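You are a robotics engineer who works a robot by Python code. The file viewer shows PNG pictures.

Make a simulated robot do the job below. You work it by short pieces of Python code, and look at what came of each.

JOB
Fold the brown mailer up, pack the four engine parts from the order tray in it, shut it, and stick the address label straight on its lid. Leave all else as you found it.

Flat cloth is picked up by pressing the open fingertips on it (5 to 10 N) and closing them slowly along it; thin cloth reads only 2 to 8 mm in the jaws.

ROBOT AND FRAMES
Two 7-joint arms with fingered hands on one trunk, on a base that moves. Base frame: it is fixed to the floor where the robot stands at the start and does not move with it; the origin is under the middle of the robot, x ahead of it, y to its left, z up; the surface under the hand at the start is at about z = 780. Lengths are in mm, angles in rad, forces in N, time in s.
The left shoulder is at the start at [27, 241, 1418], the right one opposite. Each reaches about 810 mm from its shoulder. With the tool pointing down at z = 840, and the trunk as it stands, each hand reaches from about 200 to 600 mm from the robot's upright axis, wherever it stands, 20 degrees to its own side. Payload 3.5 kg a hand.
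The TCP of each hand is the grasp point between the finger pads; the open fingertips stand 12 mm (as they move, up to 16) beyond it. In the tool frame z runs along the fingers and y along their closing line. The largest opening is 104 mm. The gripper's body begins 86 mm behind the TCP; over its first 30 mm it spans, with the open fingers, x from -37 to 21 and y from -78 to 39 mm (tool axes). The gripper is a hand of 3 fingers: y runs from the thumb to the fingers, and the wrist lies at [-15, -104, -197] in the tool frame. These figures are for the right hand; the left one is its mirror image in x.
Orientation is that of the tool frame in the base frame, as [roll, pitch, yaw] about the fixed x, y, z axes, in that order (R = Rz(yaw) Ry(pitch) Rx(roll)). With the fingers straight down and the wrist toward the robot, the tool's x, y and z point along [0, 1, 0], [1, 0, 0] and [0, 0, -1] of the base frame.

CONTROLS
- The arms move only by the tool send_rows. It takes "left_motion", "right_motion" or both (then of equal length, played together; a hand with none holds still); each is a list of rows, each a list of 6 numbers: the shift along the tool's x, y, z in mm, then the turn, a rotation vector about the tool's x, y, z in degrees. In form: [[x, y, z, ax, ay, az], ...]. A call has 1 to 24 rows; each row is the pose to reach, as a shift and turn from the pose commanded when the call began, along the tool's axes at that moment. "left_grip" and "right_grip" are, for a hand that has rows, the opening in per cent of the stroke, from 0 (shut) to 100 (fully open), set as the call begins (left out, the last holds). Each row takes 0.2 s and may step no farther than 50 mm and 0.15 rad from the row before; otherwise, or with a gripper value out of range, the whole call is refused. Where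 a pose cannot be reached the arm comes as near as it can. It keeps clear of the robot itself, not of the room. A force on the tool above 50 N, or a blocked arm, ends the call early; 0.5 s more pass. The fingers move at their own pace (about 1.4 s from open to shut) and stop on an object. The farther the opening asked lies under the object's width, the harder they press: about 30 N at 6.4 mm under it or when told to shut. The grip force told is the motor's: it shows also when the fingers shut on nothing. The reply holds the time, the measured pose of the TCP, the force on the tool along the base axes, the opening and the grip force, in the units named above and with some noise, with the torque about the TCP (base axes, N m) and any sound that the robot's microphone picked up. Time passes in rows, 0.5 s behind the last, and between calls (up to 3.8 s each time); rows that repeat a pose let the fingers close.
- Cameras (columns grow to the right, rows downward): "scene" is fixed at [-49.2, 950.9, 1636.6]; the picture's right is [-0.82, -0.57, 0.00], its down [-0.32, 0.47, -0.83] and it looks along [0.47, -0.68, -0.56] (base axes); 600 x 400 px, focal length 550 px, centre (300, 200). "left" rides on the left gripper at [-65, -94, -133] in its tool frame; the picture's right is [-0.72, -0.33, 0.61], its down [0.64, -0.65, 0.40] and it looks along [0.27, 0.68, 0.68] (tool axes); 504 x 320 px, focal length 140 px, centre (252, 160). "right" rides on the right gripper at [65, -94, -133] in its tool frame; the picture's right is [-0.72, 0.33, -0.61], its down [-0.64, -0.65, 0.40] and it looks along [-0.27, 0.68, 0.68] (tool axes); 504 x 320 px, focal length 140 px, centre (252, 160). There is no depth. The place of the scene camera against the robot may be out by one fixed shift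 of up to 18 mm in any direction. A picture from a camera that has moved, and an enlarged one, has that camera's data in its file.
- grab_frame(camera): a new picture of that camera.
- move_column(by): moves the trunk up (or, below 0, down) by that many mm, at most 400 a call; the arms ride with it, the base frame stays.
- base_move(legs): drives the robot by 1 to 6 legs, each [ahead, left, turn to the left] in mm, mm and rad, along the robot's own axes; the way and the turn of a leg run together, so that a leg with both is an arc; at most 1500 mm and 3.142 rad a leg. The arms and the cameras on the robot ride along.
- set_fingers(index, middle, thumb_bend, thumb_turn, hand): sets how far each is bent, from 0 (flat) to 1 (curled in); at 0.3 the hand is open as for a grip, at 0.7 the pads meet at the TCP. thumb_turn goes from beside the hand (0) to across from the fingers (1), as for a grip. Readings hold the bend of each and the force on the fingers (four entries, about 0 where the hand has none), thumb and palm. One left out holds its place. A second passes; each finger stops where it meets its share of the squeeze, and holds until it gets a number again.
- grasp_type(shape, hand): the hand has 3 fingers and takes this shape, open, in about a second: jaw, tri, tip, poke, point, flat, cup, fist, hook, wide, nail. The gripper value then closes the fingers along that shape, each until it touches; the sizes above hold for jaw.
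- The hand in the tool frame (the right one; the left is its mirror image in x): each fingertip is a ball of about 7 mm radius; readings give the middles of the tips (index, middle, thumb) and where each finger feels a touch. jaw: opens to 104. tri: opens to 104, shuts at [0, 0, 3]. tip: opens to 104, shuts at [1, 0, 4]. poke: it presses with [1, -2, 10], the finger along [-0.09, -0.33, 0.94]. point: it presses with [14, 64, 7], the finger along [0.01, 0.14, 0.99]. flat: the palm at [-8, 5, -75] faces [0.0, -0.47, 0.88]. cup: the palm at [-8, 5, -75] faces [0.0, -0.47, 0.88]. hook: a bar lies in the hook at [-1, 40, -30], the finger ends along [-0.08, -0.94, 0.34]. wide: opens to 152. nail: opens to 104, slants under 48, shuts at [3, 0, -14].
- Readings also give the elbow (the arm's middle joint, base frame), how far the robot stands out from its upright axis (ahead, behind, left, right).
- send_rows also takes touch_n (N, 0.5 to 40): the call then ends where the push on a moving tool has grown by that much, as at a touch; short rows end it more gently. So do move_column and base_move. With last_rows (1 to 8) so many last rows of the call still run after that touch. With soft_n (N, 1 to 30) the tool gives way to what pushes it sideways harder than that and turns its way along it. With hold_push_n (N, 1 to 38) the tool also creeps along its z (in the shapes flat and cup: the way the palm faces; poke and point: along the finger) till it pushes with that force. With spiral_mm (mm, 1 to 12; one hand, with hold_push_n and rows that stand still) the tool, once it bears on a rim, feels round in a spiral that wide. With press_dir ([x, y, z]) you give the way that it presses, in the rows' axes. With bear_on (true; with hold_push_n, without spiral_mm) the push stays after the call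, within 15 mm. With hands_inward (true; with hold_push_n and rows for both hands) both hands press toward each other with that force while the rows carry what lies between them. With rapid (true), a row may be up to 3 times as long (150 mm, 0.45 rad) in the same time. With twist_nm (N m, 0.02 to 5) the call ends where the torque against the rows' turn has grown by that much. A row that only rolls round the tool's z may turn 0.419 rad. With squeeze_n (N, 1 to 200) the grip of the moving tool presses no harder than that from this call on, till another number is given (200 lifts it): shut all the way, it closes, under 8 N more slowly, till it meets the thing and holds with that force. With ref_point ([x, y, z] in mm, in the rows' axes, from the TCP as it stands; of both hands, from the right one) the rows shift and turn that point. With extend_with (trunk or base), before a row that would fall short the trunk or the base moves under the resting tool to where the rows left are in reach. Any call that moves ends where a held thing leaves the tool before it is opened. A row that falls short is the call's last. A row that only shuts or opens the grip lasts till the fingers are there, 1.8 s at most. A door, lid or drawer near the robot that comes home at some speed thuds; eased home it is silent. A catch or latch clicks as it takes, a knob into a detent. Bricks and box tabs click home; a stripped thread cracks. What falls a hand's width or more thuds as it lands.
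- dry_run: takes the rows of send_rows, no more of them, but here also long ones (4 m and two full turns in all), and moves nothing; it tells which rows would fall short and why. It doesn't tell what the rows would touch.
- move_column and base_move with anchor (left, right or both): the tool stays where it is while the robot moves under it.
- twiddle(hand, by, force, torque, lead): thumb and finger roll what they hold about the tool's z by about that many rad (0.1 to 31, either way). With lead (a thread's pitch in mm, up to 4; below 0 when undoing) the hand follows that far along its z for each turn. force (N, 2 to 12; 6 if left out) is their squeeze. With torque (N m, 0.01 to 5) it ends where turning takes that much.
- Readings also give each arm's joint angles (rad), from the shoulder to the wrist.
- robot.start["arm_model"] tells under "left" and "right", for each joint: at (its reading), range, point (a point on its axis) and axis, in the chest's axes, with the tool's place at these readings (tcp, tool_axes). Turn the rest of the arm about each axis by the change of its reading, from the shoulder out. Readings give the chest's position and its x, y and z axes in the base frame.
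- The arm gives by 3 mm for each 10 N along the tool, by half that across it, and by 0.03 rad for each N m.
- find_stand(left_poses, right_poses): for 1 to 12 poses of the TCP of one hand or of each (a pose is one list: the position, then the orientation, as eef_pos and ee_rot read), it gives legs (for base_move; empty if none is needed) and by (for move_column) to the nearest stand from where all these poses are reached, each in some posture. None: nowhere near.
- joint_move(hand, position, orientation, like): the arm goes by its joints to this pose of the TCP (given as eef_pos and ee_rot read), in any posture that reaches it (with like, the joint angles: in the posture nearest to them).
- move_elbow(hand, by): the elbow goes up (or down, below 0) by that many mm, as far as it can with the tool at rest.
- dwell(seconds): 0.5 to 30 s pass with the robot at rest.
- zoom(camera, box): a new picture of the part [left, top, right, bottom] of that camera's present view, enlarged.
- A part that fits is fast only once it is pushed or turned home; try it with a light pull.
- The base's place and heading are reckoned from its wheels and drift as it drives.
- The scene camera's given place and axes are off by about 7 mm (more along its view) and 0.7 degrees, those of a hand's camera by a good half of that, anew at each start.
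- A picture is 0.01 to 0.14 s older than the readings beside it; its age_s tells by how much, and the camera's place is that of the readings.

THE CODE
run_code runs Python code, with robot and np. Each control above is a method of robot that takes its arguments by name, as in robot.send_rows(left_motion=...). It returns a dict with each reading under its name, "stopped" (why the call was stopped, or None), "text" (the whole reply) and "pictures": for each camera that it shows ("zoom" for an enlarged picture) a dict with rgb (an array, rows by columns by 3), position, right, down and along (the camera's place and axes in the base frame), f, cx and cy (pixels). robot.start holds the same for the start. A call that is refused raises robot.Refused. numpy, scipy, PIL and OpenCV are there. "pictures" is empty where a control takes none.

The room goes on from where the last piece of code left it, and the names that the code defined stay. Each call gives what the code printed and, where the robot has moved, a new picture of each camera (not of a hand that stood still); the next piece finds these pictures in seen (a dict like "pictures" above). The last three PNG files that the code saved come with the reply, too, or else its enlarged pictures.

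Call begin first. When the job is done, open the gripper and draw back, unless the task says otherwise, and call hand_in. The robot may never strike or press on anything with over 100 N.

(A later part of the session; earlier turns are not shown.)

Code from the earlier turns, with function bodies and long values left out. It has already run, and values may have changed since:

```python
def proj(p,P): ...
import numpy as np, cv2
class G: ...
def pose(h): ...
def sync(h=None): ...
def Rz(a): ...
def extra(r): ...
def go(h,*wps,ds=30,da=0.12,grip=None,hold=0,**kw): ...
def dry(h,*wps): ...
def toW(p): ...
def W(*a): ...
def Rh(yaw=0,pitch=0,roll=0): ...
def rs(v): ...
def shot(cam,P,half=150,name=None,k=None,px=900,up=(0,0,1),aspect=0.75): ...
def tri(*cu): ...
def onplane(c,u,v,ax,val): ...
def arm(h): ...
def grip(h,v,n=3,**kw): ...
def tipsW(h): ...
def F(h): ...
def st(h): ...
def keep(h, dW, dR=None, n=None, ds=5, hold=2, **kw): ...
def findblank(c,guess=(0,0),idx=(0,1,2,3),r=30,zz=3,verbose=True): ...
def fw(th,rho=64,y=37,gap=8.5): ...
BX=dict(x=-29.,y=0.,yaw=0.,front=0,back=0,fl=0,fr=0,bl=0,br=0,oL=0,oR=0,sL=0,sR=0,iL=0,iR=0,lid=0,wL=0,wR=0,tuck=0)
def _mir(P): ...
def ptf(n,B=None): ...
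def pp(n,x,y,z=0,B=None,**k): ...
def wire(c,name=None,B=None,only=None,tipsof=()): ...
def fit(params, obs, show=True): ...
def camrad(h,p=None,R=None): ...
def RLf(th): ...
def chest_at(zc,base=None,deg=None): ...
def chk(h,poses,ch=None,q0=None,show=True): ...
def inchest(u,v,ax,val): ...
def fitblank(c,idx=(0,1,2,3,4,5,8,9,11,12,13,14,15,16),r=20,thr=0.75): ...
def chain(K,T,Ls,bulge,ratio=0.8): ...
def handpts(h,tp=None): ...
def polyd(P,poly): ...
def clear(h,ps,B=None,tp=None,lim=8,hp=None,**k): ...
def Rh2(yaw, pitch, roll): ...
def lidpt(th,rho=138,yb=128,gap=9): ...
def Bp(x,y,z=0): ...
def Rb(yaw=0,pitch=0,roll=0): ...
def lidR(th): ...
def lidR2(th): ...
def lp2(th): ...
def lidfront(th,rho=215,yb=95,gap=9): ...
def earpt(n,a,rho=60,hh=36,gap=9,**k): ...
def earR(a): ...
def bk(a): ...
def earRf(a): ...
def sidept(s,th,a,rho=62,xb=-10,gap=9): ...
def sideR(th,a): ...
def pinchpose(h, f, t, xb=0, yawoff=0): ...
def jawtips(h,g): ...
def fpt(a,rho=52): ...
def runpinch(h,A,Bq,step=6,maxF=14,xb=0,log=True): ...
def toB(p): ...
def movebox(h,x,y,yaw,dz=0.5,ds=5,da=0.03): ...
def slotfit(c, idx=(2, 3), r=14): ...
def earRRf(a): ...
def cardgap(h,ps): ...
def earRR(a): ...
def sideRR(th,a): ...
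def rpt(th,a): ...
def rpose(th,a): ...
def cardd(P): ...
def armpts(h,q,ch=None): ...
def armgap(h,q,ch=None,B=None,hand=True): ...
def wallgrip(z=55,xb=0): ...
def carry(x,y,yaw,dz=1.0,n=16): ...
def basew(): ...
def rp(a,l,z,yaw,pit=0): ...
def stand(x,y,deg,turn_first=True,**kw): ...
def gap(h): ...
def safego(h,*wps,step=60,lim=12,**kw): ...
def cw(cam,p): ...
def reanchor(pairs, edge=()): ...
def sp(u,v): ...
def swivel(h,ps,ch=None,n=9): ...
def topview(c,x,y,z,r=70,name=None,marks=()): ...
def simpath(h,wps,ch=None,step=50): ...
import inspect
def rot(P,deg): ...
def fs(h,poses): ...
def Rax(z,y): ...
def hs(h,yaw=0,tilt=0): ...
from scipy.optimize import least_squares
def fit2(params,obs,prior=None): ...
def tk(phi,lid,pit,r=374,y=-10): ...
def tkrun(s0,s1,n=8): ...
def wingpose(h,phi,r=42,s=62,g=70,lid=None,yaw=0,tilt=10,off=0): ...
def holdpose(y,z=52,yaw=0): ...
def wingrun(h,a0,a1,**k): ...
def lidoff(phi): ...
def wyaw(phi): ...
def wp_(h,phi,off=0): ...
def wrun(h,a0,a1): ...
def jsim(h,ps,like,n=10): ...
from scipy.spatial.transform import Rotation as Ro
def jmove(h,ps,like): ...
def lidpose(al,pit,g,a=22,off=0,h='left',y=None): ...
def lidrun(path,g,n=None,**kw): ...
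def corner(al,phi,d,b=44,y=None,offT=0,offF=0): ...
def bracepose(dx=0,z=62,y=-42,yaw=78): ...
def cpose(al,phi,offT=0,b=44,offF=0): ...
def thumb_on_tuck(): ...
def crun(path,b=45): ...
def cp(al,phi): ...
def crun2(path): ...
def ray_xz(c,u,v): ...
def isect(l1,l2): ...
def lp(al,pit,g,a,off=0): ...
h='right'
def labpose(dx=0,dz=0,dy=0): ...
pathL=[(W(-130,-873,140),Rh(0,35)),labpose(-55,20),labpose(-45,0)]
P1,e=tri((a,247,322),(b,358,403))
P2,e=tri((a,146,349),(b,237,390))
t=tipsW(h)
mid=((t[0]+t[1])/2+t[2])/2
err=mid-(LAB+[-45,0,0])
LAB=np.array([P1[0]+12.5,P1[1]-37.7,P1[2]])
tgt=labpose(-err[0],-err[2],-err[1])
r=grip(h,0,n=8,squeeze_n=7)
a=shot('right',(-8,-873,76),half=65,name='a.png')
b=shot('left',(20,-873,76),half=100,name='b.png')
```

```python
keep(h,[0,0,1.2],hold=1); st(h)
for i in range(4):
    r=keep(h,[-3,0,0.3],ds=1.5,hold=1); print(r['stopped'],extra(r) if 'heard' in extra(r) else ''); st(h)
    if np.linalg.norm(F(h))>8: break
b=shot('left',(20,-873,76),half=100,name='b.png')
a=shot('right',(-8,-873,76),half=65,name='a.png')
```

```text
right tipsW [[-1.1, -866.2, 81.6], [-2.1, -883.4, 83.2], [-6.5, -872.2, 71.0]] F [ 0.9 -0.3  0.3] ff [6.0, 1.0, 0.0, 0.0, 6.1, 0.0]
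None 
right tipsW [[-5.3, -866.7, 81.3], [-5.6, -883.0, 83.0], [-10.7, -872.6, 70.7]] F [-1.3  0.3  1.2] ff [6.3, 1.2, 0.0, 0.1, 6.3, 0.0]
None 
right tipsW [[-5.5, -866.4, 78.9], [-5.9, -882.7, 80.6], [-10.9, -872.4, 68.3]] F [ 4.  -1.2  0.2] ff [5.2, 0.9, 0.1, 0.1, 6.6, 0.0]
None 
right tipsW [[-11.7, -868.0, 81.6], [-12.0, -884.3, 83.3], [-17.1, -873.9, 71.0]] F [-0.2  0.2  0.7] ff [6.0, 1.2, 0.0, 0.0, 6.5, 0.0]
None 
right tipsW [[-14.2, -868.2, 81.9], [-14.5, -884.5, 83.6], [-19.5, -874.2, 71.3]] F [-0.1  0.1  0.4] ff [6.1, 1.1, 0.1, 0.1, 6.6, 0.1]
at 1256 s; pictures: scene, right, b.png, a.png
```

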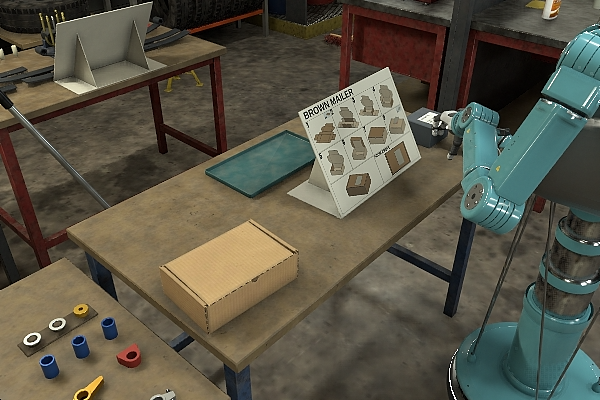

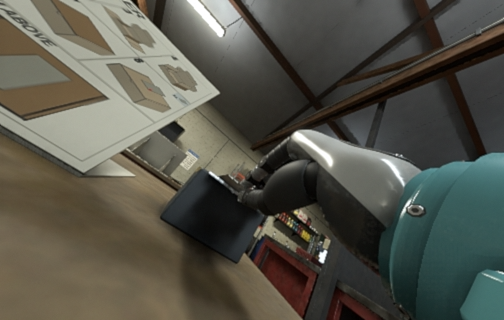

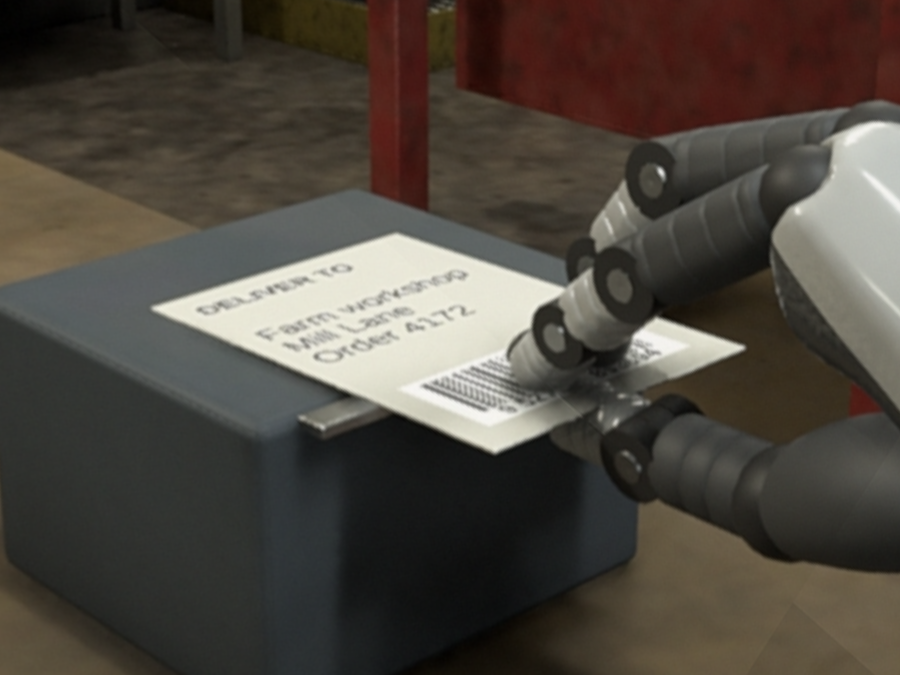

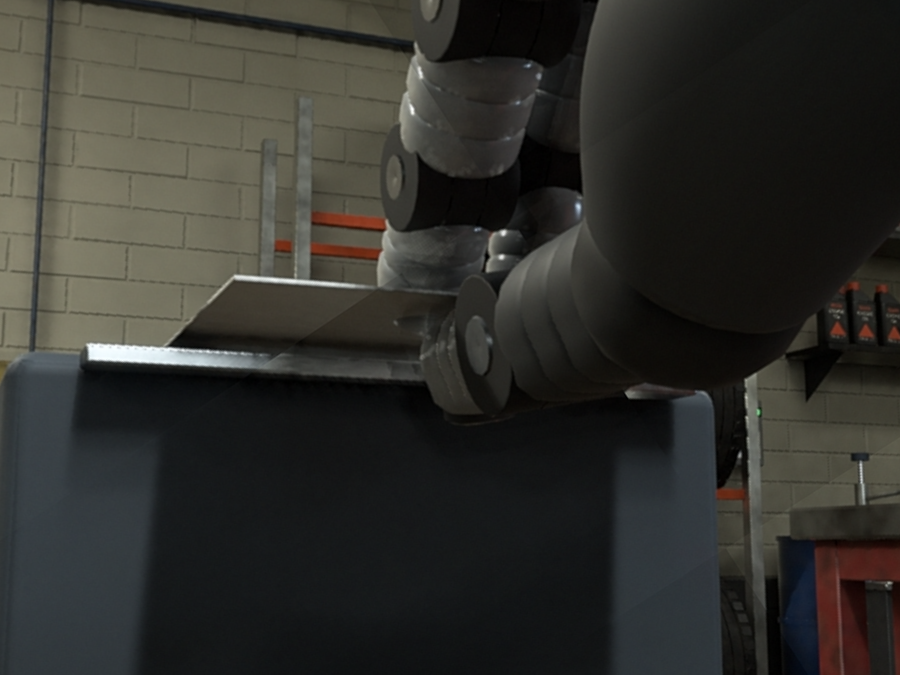

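```python
r=keep(h,[-10,0,25],ds=3); st(h)
r=keep(h,[-25,0,45],ds=5); print(r['stopped']); st(h)
t=tipsW(h); Pc=t.mean(0)+[40,0,-10]
b=shot('left',Pc,half=100,name='b.png')
a=shot('right',Pc,half=90,name='a.png')
```

```text
right tipsW [[-23.3, -866.8, 106.7], [-23.1, -883.7, 108.8], [-28.6, -873.8, 97.4]] F [ 1.3 -0.6 -0.4] ff [4.2, 1.5, 0.0, 0.0, 5.7, 0.0]
None
right tipsW [[-49.2, -867.5, 152.7], [-49.0, -884.4, 154.7], [-55.4, -874.0, 143.2]] F [ 0.1 -0.8 -1. ] ff [4.3, 1.6, 0.0, 0.1, 5.9, 0.1]
at 1261 s; pictures: scene, right, b.png, a.png
```

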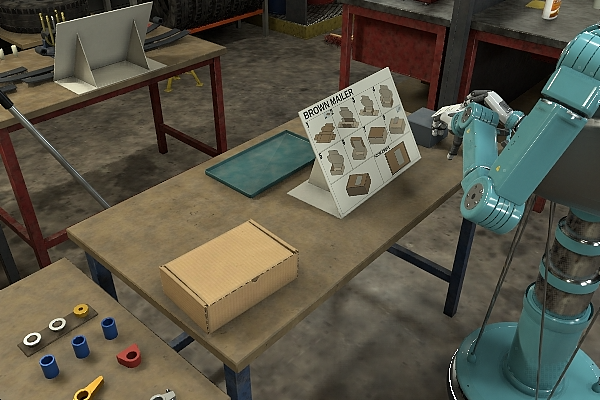

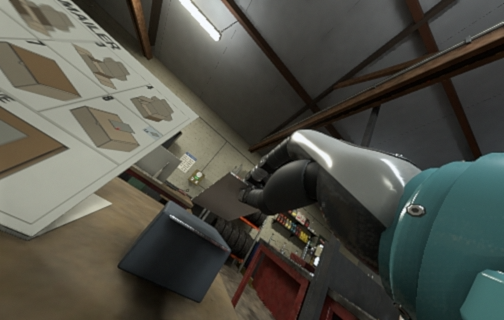

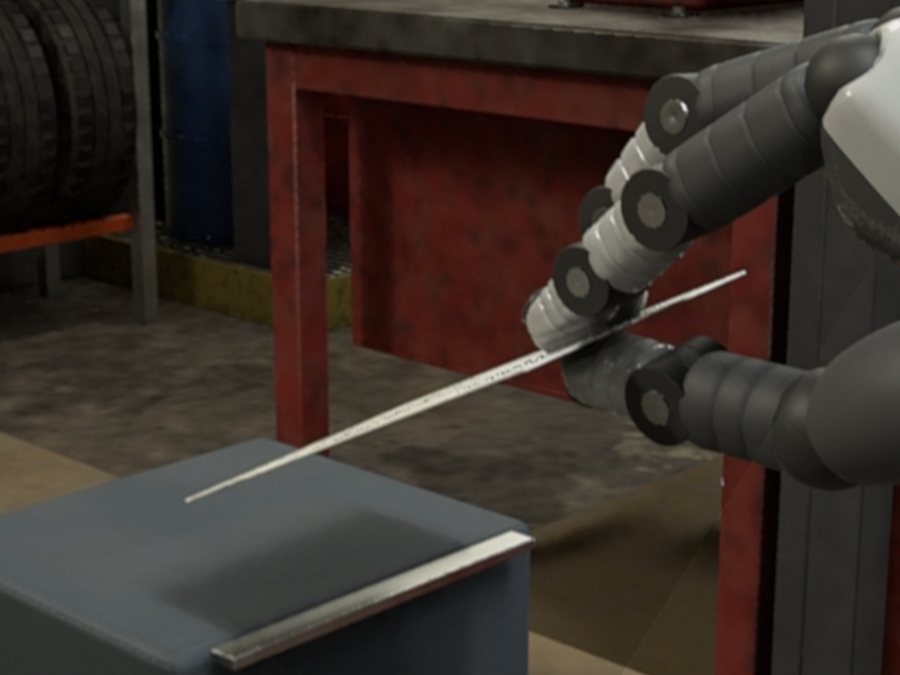

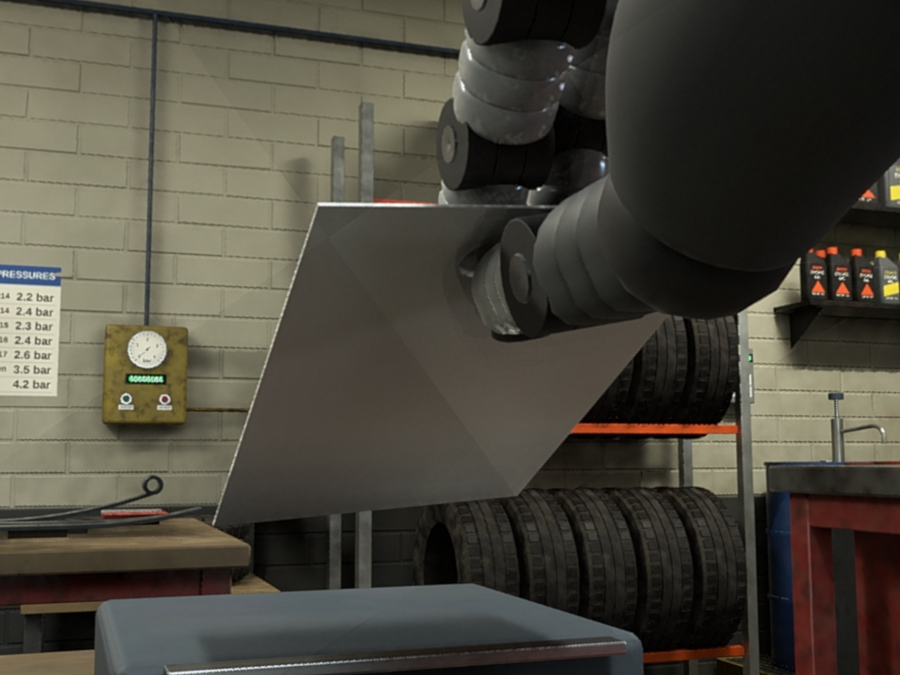

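```python
LL,LW=114.8,76.2
LC=dict(nl=np.array([-LL/2,LW/2,0]),nr=np.array([-LL/2,-LW/2,0]),fl=np.array([LL/2,LW/2,0]),fr=np.array([LL/2,-LW/2,0]))
def labfit(obs,v0):
    def f(v):
        R_=Ro.from_euler('xyz',v[3:],degrees=True).as_matrix(); o=[]
        for c,n,u,w in obs: o+=list(np.array(proj(c,v[:3]+R_@LC[n]))[:2]-[u,w])
        return o
    s=least_squares(f,v0); print(s.x.round(1),np.round(s.fun,1)); return s.x
v=labfit([(a,'nl',318,204),(a,'fl',214,526),(a,'fr',517,495),(b,'fl',186,500),(b,'nr',745,273)],[-10,-874,130,0,22,0])
def lab_in_tool(v):
    p,R=pose('right'); Rl=G.WR@Ro.from_euler('xyz',v[3:],degrees=True).as_matrix(); return R.T@(W(v[:3])-p),R.T@Rl
LP,LR=lab_in_tool(v); print(LP,LR.round(3))
Rl=Ro.from_euler('xyz',v[3:],degrees=True).as_matrix(); print('tips on label',((tipsW(h)-v[:3])@Rl).round(1))
```

```text
[ -14.6 -873.5  129.2   -5.1   26.2    0.7] [ 0.1  0.5 -1.1  1.   1.9  0.3 -2.8 -0.5  1.8 -1.4]
[ 0.  -4.6 45.3] [[ 0.   1.   0.1]
 [-0.1 -0.1  1. ]
 [ 1.  -0.   0.1]]
tips on label [[-41.4   5.9   6.3]
 [-42.3 -11.1   6.6]
 [-42.8   0.5  -5.5]]
at 1261 s; pictures: none, as the robot has not moved
```

```python
c=shot('right',(20,-640,55),half=85,name='c.png')
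d=shot('left',(20,-640,55),half=110,name='d.png')
```

```text
at 1261 s; pictures: c.png, d.png
```

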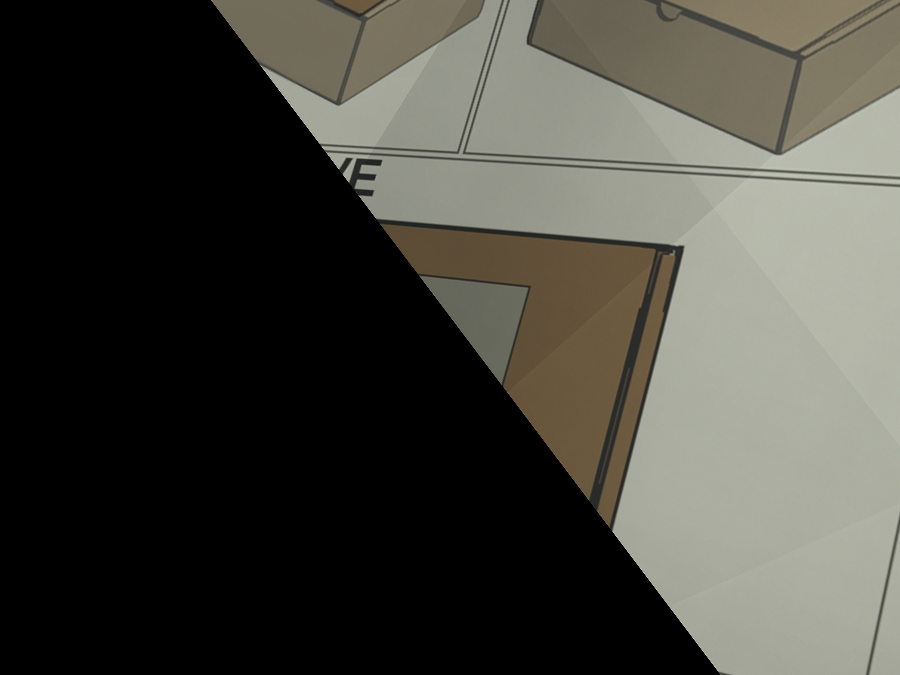

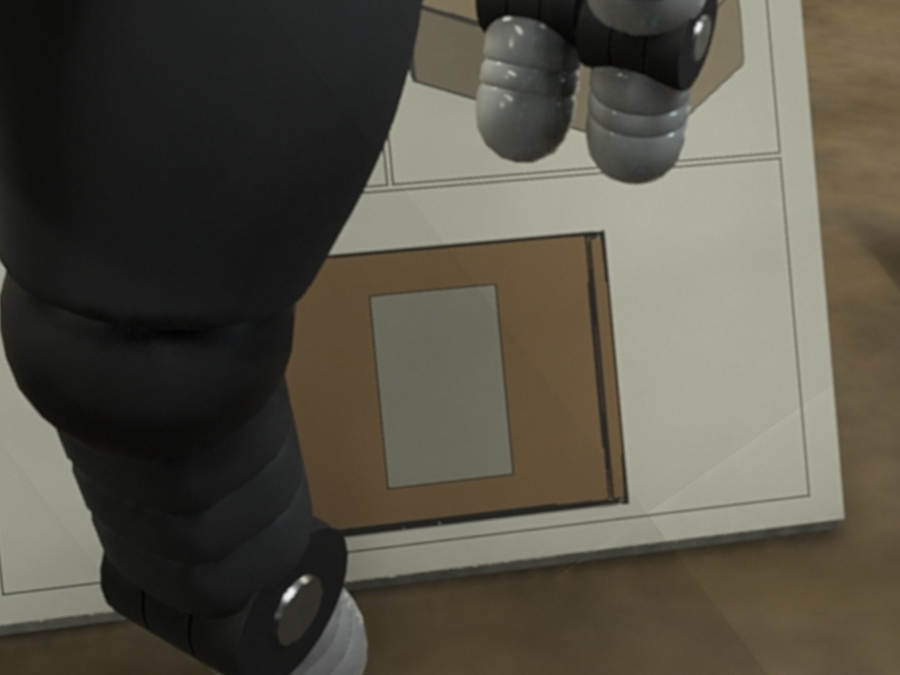

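```python
import cv2
Hm=cv2.getPerspectiveTransform(np.float32([(370,296),(496,284),(513,474),(388,489)]),np.float32([(LL/2,LW/2),(LL/2,-LW/2),(-LL/2,-LW/2),(-LL/2,LW/2)]))
print(cv2.perspectiveTransform(np.float32([[(605,231),(627,503),(330,256),(348,534)]]),Hm))
ok=safego('left',(W(-170,-480,200),Rh(-20,10)),step=60,grip=20)
r=go('right',(W(-110,-860,190),Rh(0,72)),ds=10,quiet=True); print(r['stopped']); st('right'); arm('right')
print(camrad('right'),gap('right'))
```

```text
[[[  83.1 -108.3]
  [ -83.5 -107.5]
  [  82.9   59.4]
  [ -81.1   64.2]]]
  !short left 4.2 0.005
refuse at [-170. -480.  200.] gap (171, 389) ik 8 0.02
None
right tipsW [[-104.6, -854.3, 193.8], [-105.8, -871.6, 195.8], [-109.1, -860.2, 183.6]] F [0.1 0.2 0.2] ff [4.1, 1.9, 0.0, 0.0, 6.2, 0.0]
right q [-0.29, 0.48, -0.51, 1.87, -2.11, -0.83, 2.31] elbowW [ -549.4 -1021.2   248.8] wristW [-330.3 -876.1  152.3]
(290, 291) (238, 801)
at 1265 s; pictures: scene, right, left
```

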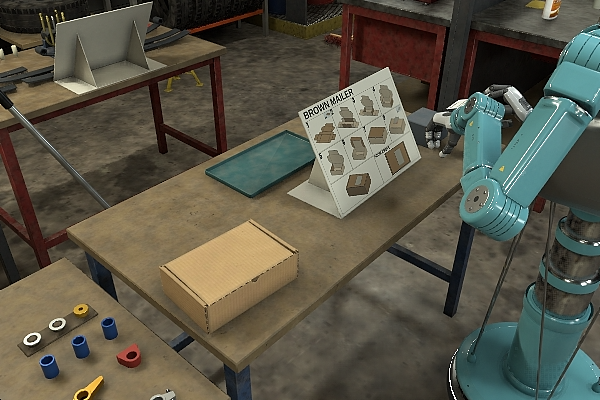

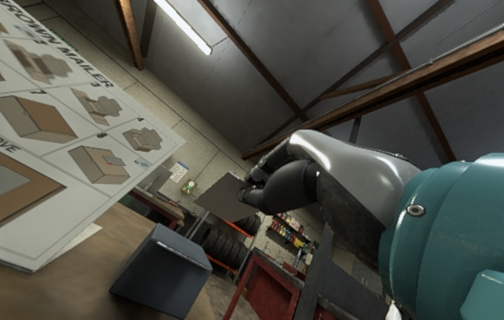

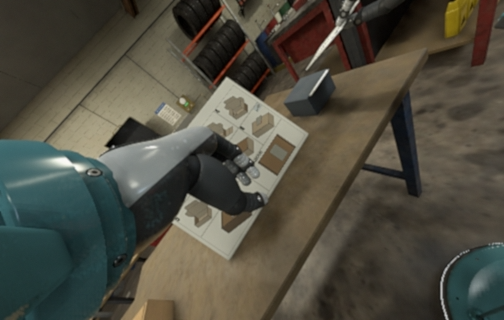

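```python
sync(); print(toW(pose('left')[0]))
stand(-520,85,0); st('right'); print(G.S['right_finger forces'])
print(toW(pose('left')[0]),toW(pose('right')[0]))
a=shot('left',(0,0,90),half=230,name='a.png')
b=shot('right',(10,20,90),half=230,name='b.png')
```

```text
[-160.3 -526.1  183.7]
 None (array([-531.6,   78.5]), np.float64(0.7071335718169193))
right tipsW [[-112.0, -117.8, 191.5], [-110.9, -133.6, 195.2], [-117.1, -124.1, 182.5]] F [-0.9 -0.2  0.5] ff [4.8, 1.3, 0.0, 0.0, 6.0, 0.0]
[4.8, 1.3, 0.0, 0.0, 6.0, 0.0]
[-170.6  208.3  182.7] [-116.9 -124.   190.1]
at 1269 s; pictures: scene, right, left, a.png, b.png
```

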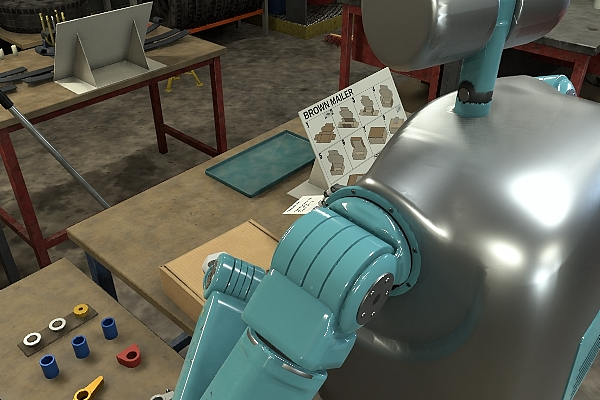

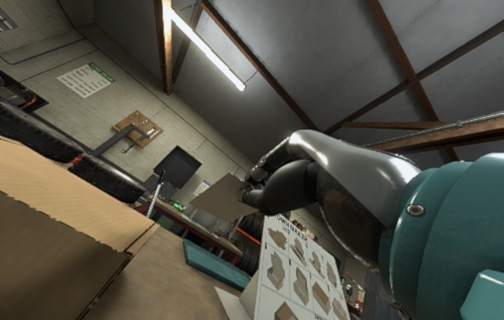

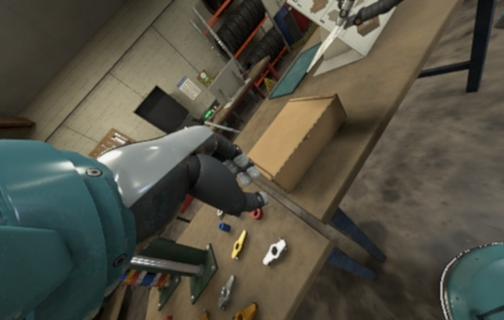

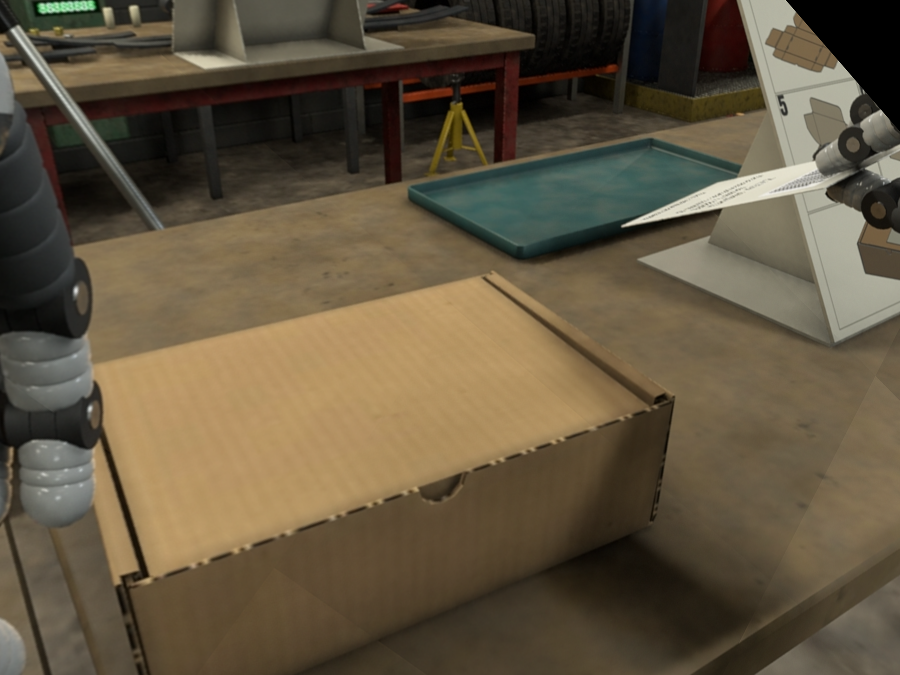

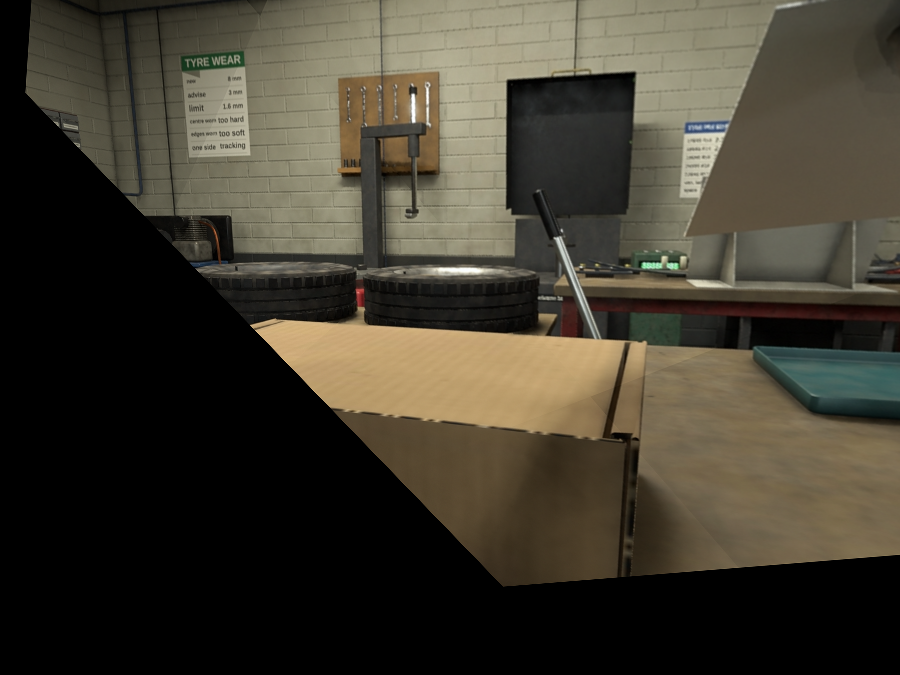

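```python
stand(-497,88,0)
ok=safego('left',(W(-60,230,200),Rh(-40,5)),(W(20,200,200),Rh(-50,0)),step=60,grip=3)
a=shot('left',(5,20,85),half=210,name='a.png')
b=shot('right',(-20,-60,110),half=200,name='b.png')
```

```text
None (array([-495.5,   88.7]), np.float64(-0.09500734136623318))
  !short left 3.7 0.005
gap (483, 287) left q [0.85, 0.52, -0.82, 1.66, 0.97, -1.21, -0.11] elbowW [-247.9  461.2  333.9] wristW [-37.1 287.1 393.9]
at 1275 s; pictures: scene, right, left, a.png, b.png
```

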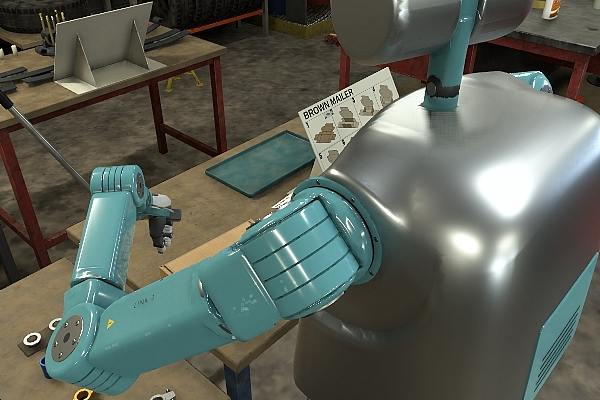

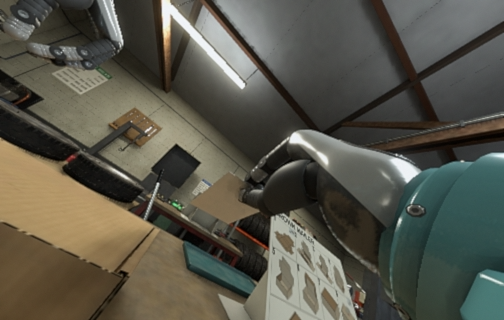

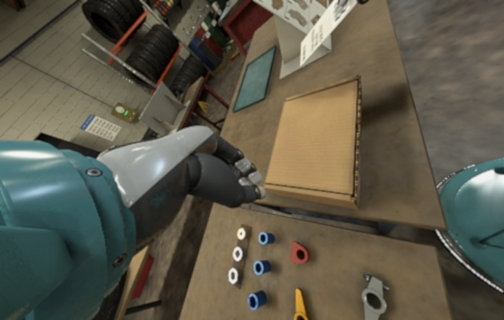

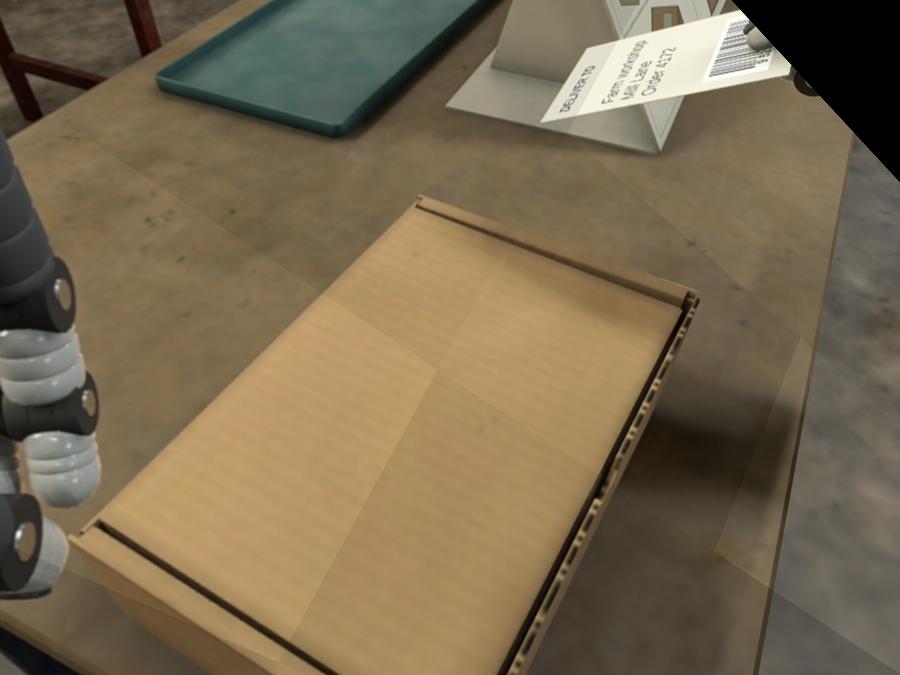

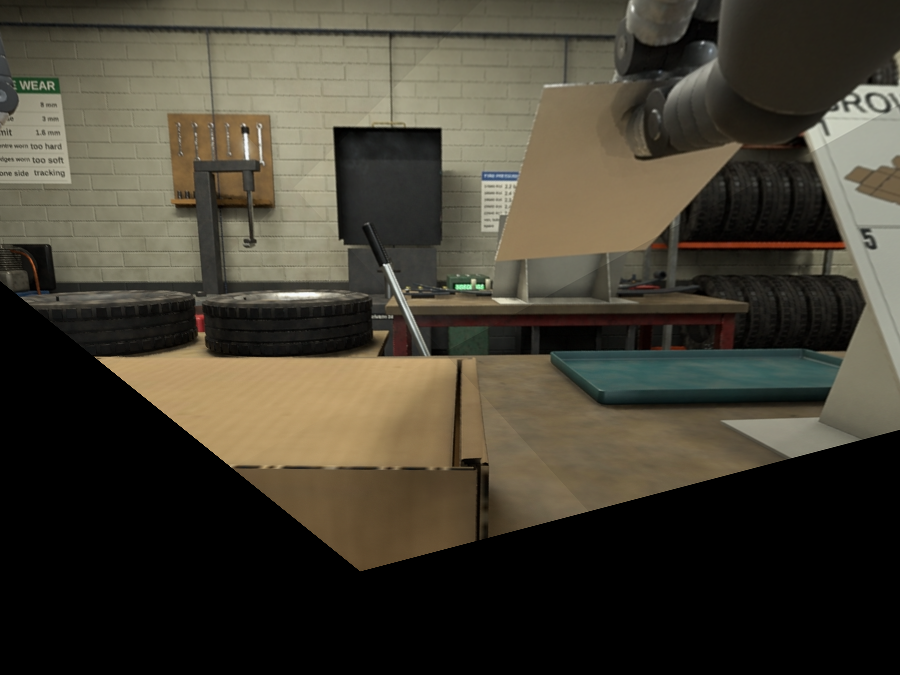

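```python
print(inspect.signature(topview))
a2=shot('left',(0,55,85),half=230,name='a.png',px=1200,aspect=0.9)
from PIL import Image, ImageDraw
def top(c,cx,cy,z,rx,ry,s=3.5,name='t.png',yaw=0,marks=(),rects=()):
    # picture up = +x (away), picture right = -y
    H_,W_=int(2*rx*s),int(2*ry*s); R_=Rz(yaw)
    src=[];dst=[]
    for (u,v) in [(0,0),(W_,0),(W_,H_),(0,H_)]:
        P=np.array([cx,cy,z])+R_@[rx-v/s,ry-u/s,0]; src.append(np.array(proj(c,P))[:2]); dst.append((u,v))
    M=cv2.getPerspectiveTransform(np.float32(src),np.float32(dst))
    im=Image.fromarray(cv2.warpPerspective(np.ascontiguousarray(c['rgb']),M,(W_,H_),flags=cv2.INTER_CUBIC)); d=ImageDraw.Draw(im)
    for (x0,x1,y0,y1) in rects: d.rectangle([(ry-y1)*s,(rx-x1)*s,(ry-y0)*s,(rx-x0)*s],outline=(0,255,255))
    im.save(name)
    return lambda u,v: np.array([cx,cy,z])+R_@[rx-v/s,ry-u/s,0]
tw=top(a2,5,50,80.5,115,160,name='t.png')
v=labfit([(b,'nl',543,85),(b,'fl',497,260),(b,'fr',641,250),(a,'fl',541,122),(a,'fr',586,48)],[-40,-120,170,0,22,0])
LP,LR=lab_in_tool(v); print(LP,LR.round(3))
```

```text
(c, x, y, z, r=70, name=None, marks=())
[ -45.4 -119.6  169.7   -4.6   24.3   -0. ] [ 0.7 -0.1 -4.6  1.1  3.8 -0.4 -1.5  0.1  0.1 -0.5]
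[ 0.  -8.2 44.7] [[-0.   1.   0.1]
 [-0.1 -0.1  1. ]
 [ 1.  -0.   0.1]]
at 1275 s; pictures: a.png, t.png
```

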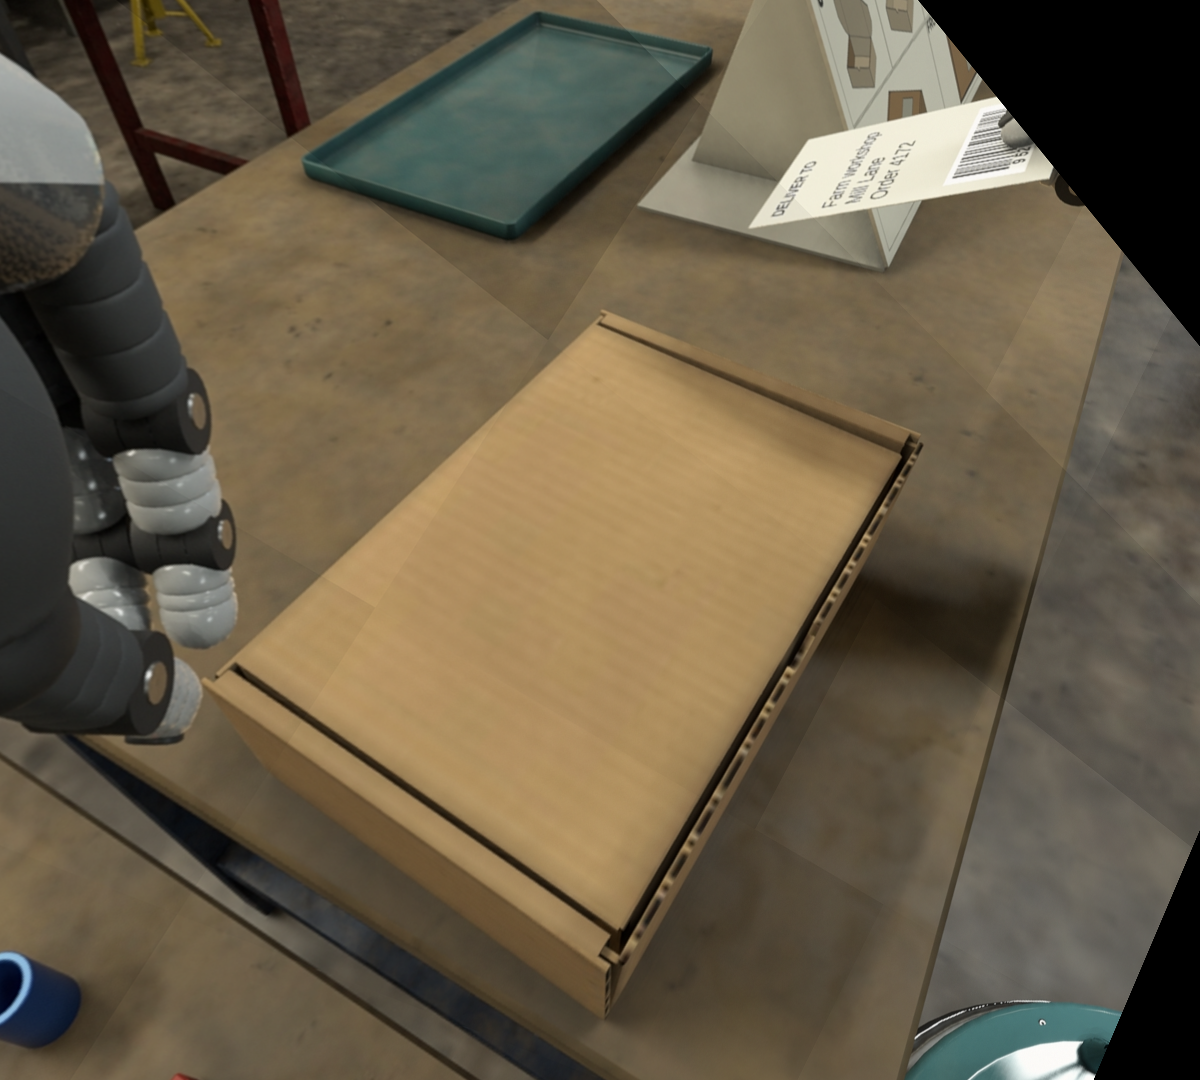

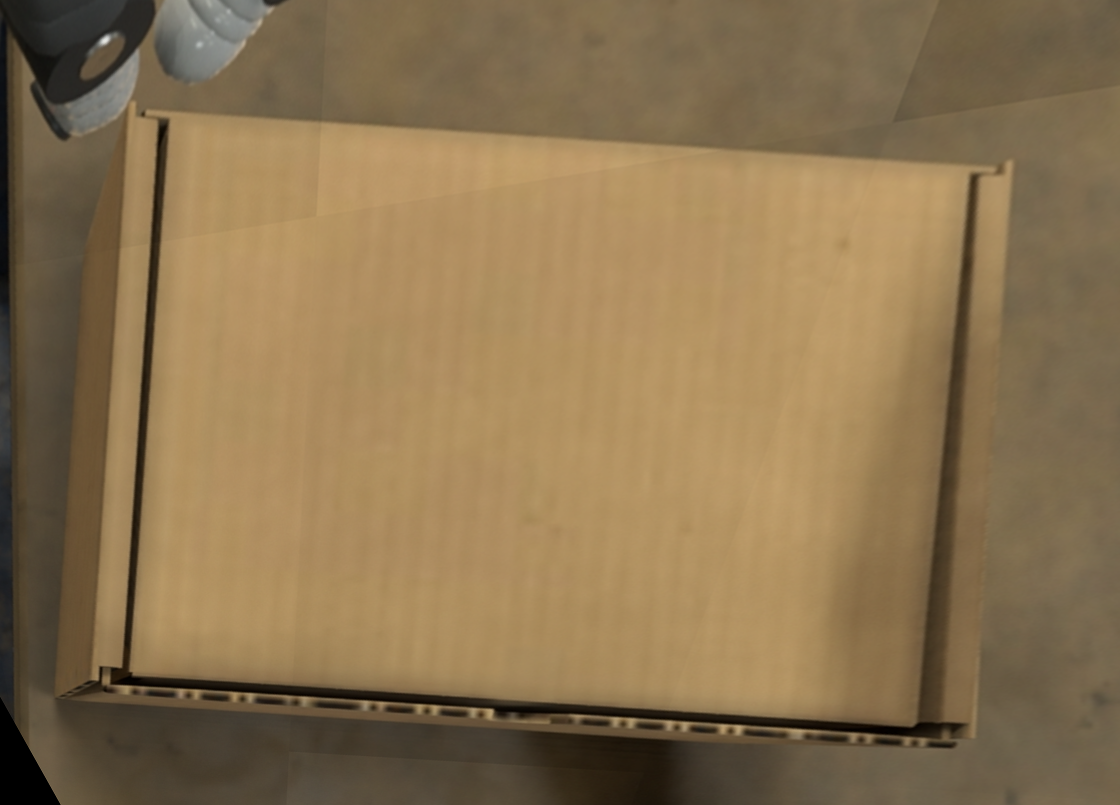

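```python
C0=tw(553.5,420.3); print(C0)
BX.update(x=float(C0[0]),y=float(C0[1]),yaw=-3.75,lid=91.8,back=90.)
ZF=80.8
def labtool(hh,tilt=17,dx=0,dy=0,dyaw=0,droll=0):
    Rl=Rz(BX['yaw']+dyaw)@Ro.from_euler('xyz',[droll,tilt,0],degrees=True).as_matrix()
    far=Bp(LL/2+dx,-19.5+dy,ZF+0.5+hh); cen=far-Rl@[LL/2,0,0]
    R=G.WR@Rl@LR.T; return (W(cen)-R@LP,R)
ps=labtool(0); nm,Hq,hr=handpts('right'); Q=toW(Hq@ps[1].T+ps[0])
for n_ in sorted(set(nm)):
    m=np.array([x==n_ for x in nm]); i=np.argmin(Q[m][:,2]-hr[m]); print(n_,toB(Q[m][i]).round(),hr[m][i])
print(clear('right',ps,lim=25),camrad('right',*ps))
dry('right',labtool(70),labtool(25),labtool(0),labtool(0,dx=-50))
r=go('right',labtool(70),labtool(25),ds=10,da=0.05,quiet=True); print(r['stopped']); st('right'); arm('right')
a=shot('left',Bp(0,-20,100),half=150,name='a.png')
b=shot('right',Bp(10,-20,110),half=110,name='b.png')
```

```text
[-0.1 51.9 80.5]
cam [-205.   55.   45.] 19.0
idx1 [-73. -13. 137.] 8.5
idx2 [-51. -14. 126.] 8.0
idx3 [-35. -14. 117.] 7.0
mid1 [-65. -33. 154.] 8.5
mid2 [-43. -32. 136.] 8.0
mid3 [-35. -30. 120.] 7.0
palm [-158.  -30.   93.] 19.0
th1 [-140.   -7.  107.] 14.0
th2 [-95. -13. 107.] 10.0
th3 [-61. -17. 107.] 8.5
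wrist [-253.  -25.   48.] 45.0
{'th1-front': 16.6, 'th2-front': 17.0, 'th2-lid': 20.6, 'th2-tuck': 20.8, 'th3-lid': 21.1, 'th1-lid': 23.0, 'th1-tuck': 23.0} (314, 245)
every row is in reach
right fingertips at the last pose, as now bent (base frame): [[489.0, 267.0, 897.0], [486.0, 251.0, 898.0], [484.0, 263.0, 887.0]]
None
right tipsW [[-35.0, 40.1, 140.8], [-37.4, 22.5, 142.7], [-39.5, 35.0, 130.8]] F [-1.4 -0.8 -0.8] ff [4.2, 1.4, 0.1, 0.0, 5.8, 0.0]
right q [0.09, -0.01, -0.8, 1.13, -2.27, -1.25, 2.36] elbowW [-425.1 -129.6  211.8] wristW [-254.4   43.1   72.6]
at 1280 s; pictures: scene, right, a.png, b.png
```

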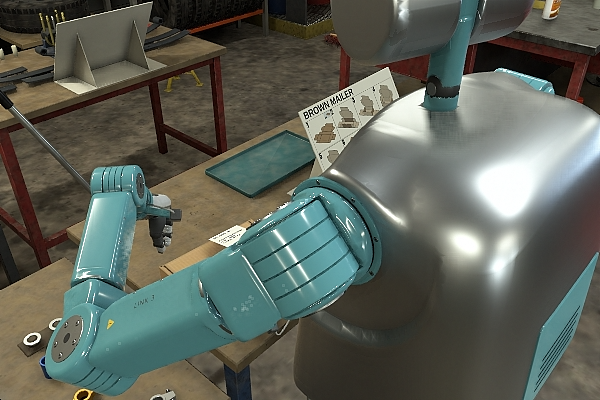

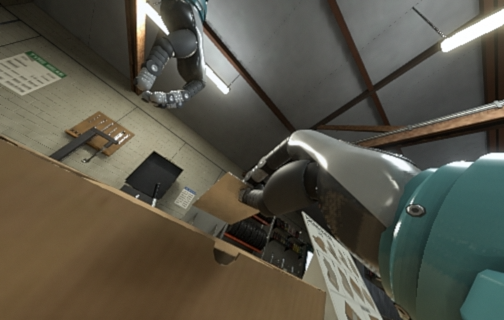

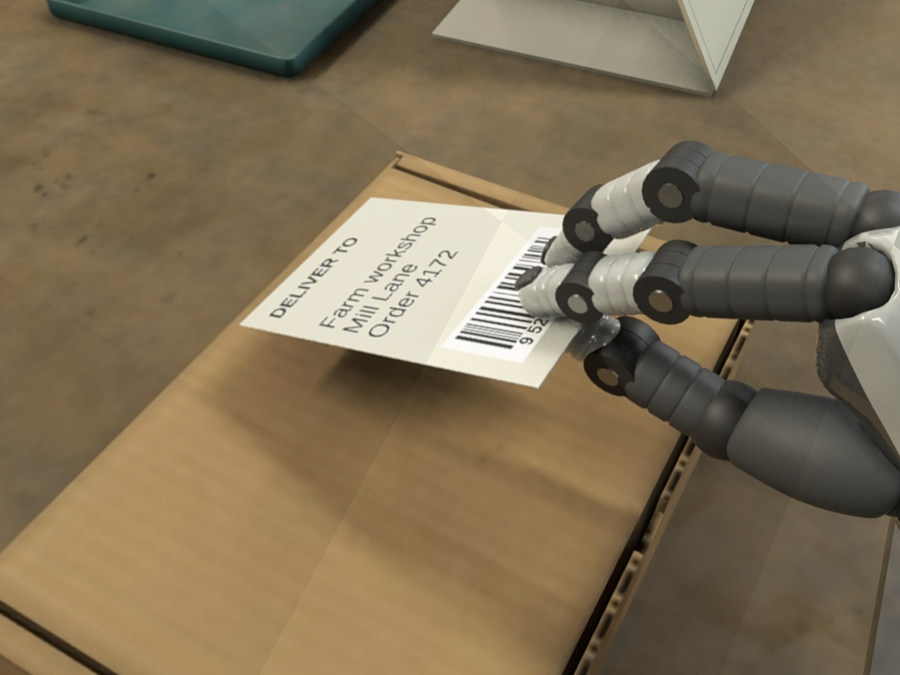

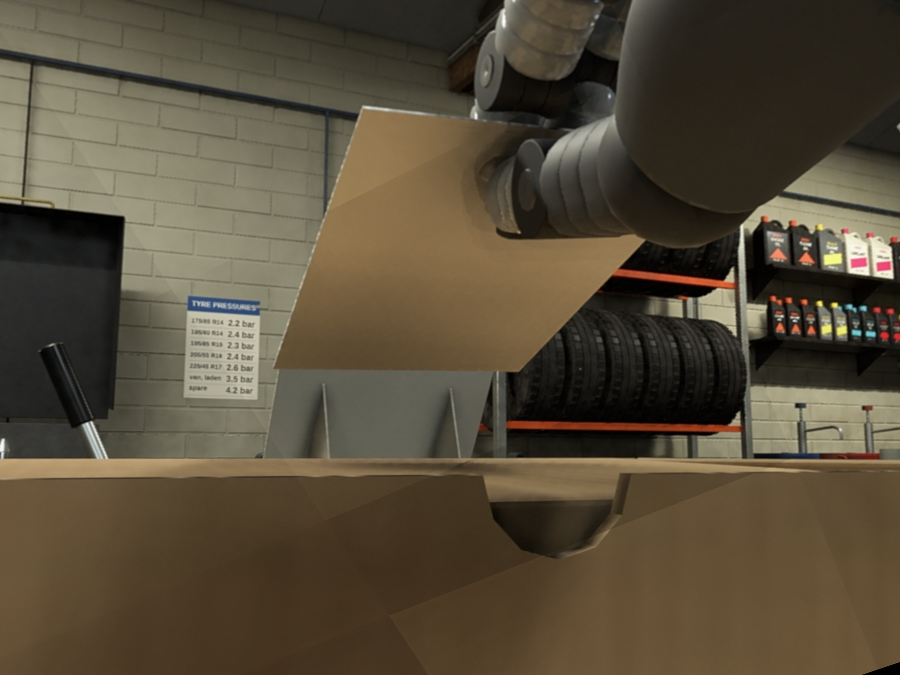

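```python
v=labfit([(a,'fl',240,324),(a,'fr',371,197),(a,'nl',540,387),(b,'nl',362,106),(b,'fl',274,368),(b,'fr',518,371)],[0,32,120,0,17,-4])
def labrep(v):
    R_=Ro.from_euler('xyz',v[3:],degrees=True).as_matrix()
    for n in LC: print(n,toB(v[:3]+R_@LC[n]).round(1),end='; ')
    print('yaw vs box',round(v[5]-BX['yaw'],2))
labrep(v)
v1=labfit([(a,'fl',240,324),(a,'fr',371,197),(a,'nl',540,387),(a,'nr',661,216)][:3]+[(b,'fl',274,368),(b,'fr',518,371)],v); labrep(v1)
```

```text
[  3.3  29.8 124.3  -1.4  17.8  -6.7] [-1.6  0.2 -0.4 -0.2 -2.1  2.6  2.1 -1.4 -0.7  0.5  1.7 -0. ]
nl [-48.1  19.1 140.9]; nr [-51.4 -57.  142.7]; fl [ 61.1  13.5 105.9]; fr [ 57.8 -62.6 107.6]; yaw vs box -2.91
[  3.1  29.6 124.6  -1.3  18.   -6.3] [-0.7  0.5 -0.5 -0.2  0.2 -0.1 -0.6 -0.1  1.5  0. ]
nl [-48.4  18.4 141.5]; nr [-51.3 -57.7 143.1]; fl [ 60.6  13.6 106. ]; fr [ 57.8 -62.5 107.6]; yaw vs box -2.53
at 1280 s; pictures: none, as the robot has not moved
```

```python
LP,LR=lab_in_tool(v); print(LP,np.degrees(Ro.from_matrix(LR@np.array([[0,0,1],[1,0,0],[0,1,0]])).as_rotvec()))
r=go('right',labtool(8,tilt=16),ds=4,da=0.02,quiet=True,hold=2); print(r['stopped']); st('right')
a=shot('left',Bp(0,-20,90),half=150,name='a.png')
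b=shot('right',Bp(10,-20,105),half=110,name='b.png')
tw=top(a,*Bp(0,0,0)[:2],88.8,100,135,s=4,name='t.png',yaw=BX['yaw'],rects=[(LL/2-1,LL/2,-19.5-LW/2,-19.5+LW/2)])
```

```text
[-1.8 -5.3 45.7] [ 6.7 -2.4 -5.7]
None
right tipsW [[-36.8, 41.5, 121.3], [-38.5, 23.8, 122.7], [-40.8, 36.5, 111.1]] F [-0.6 -0.3  0.1] ff [4.2, 1.5, 0.0, 0.0, 5.6, 0.0]
at 1281 s; pictures: scene, right, a.png, b.png, t.png
```

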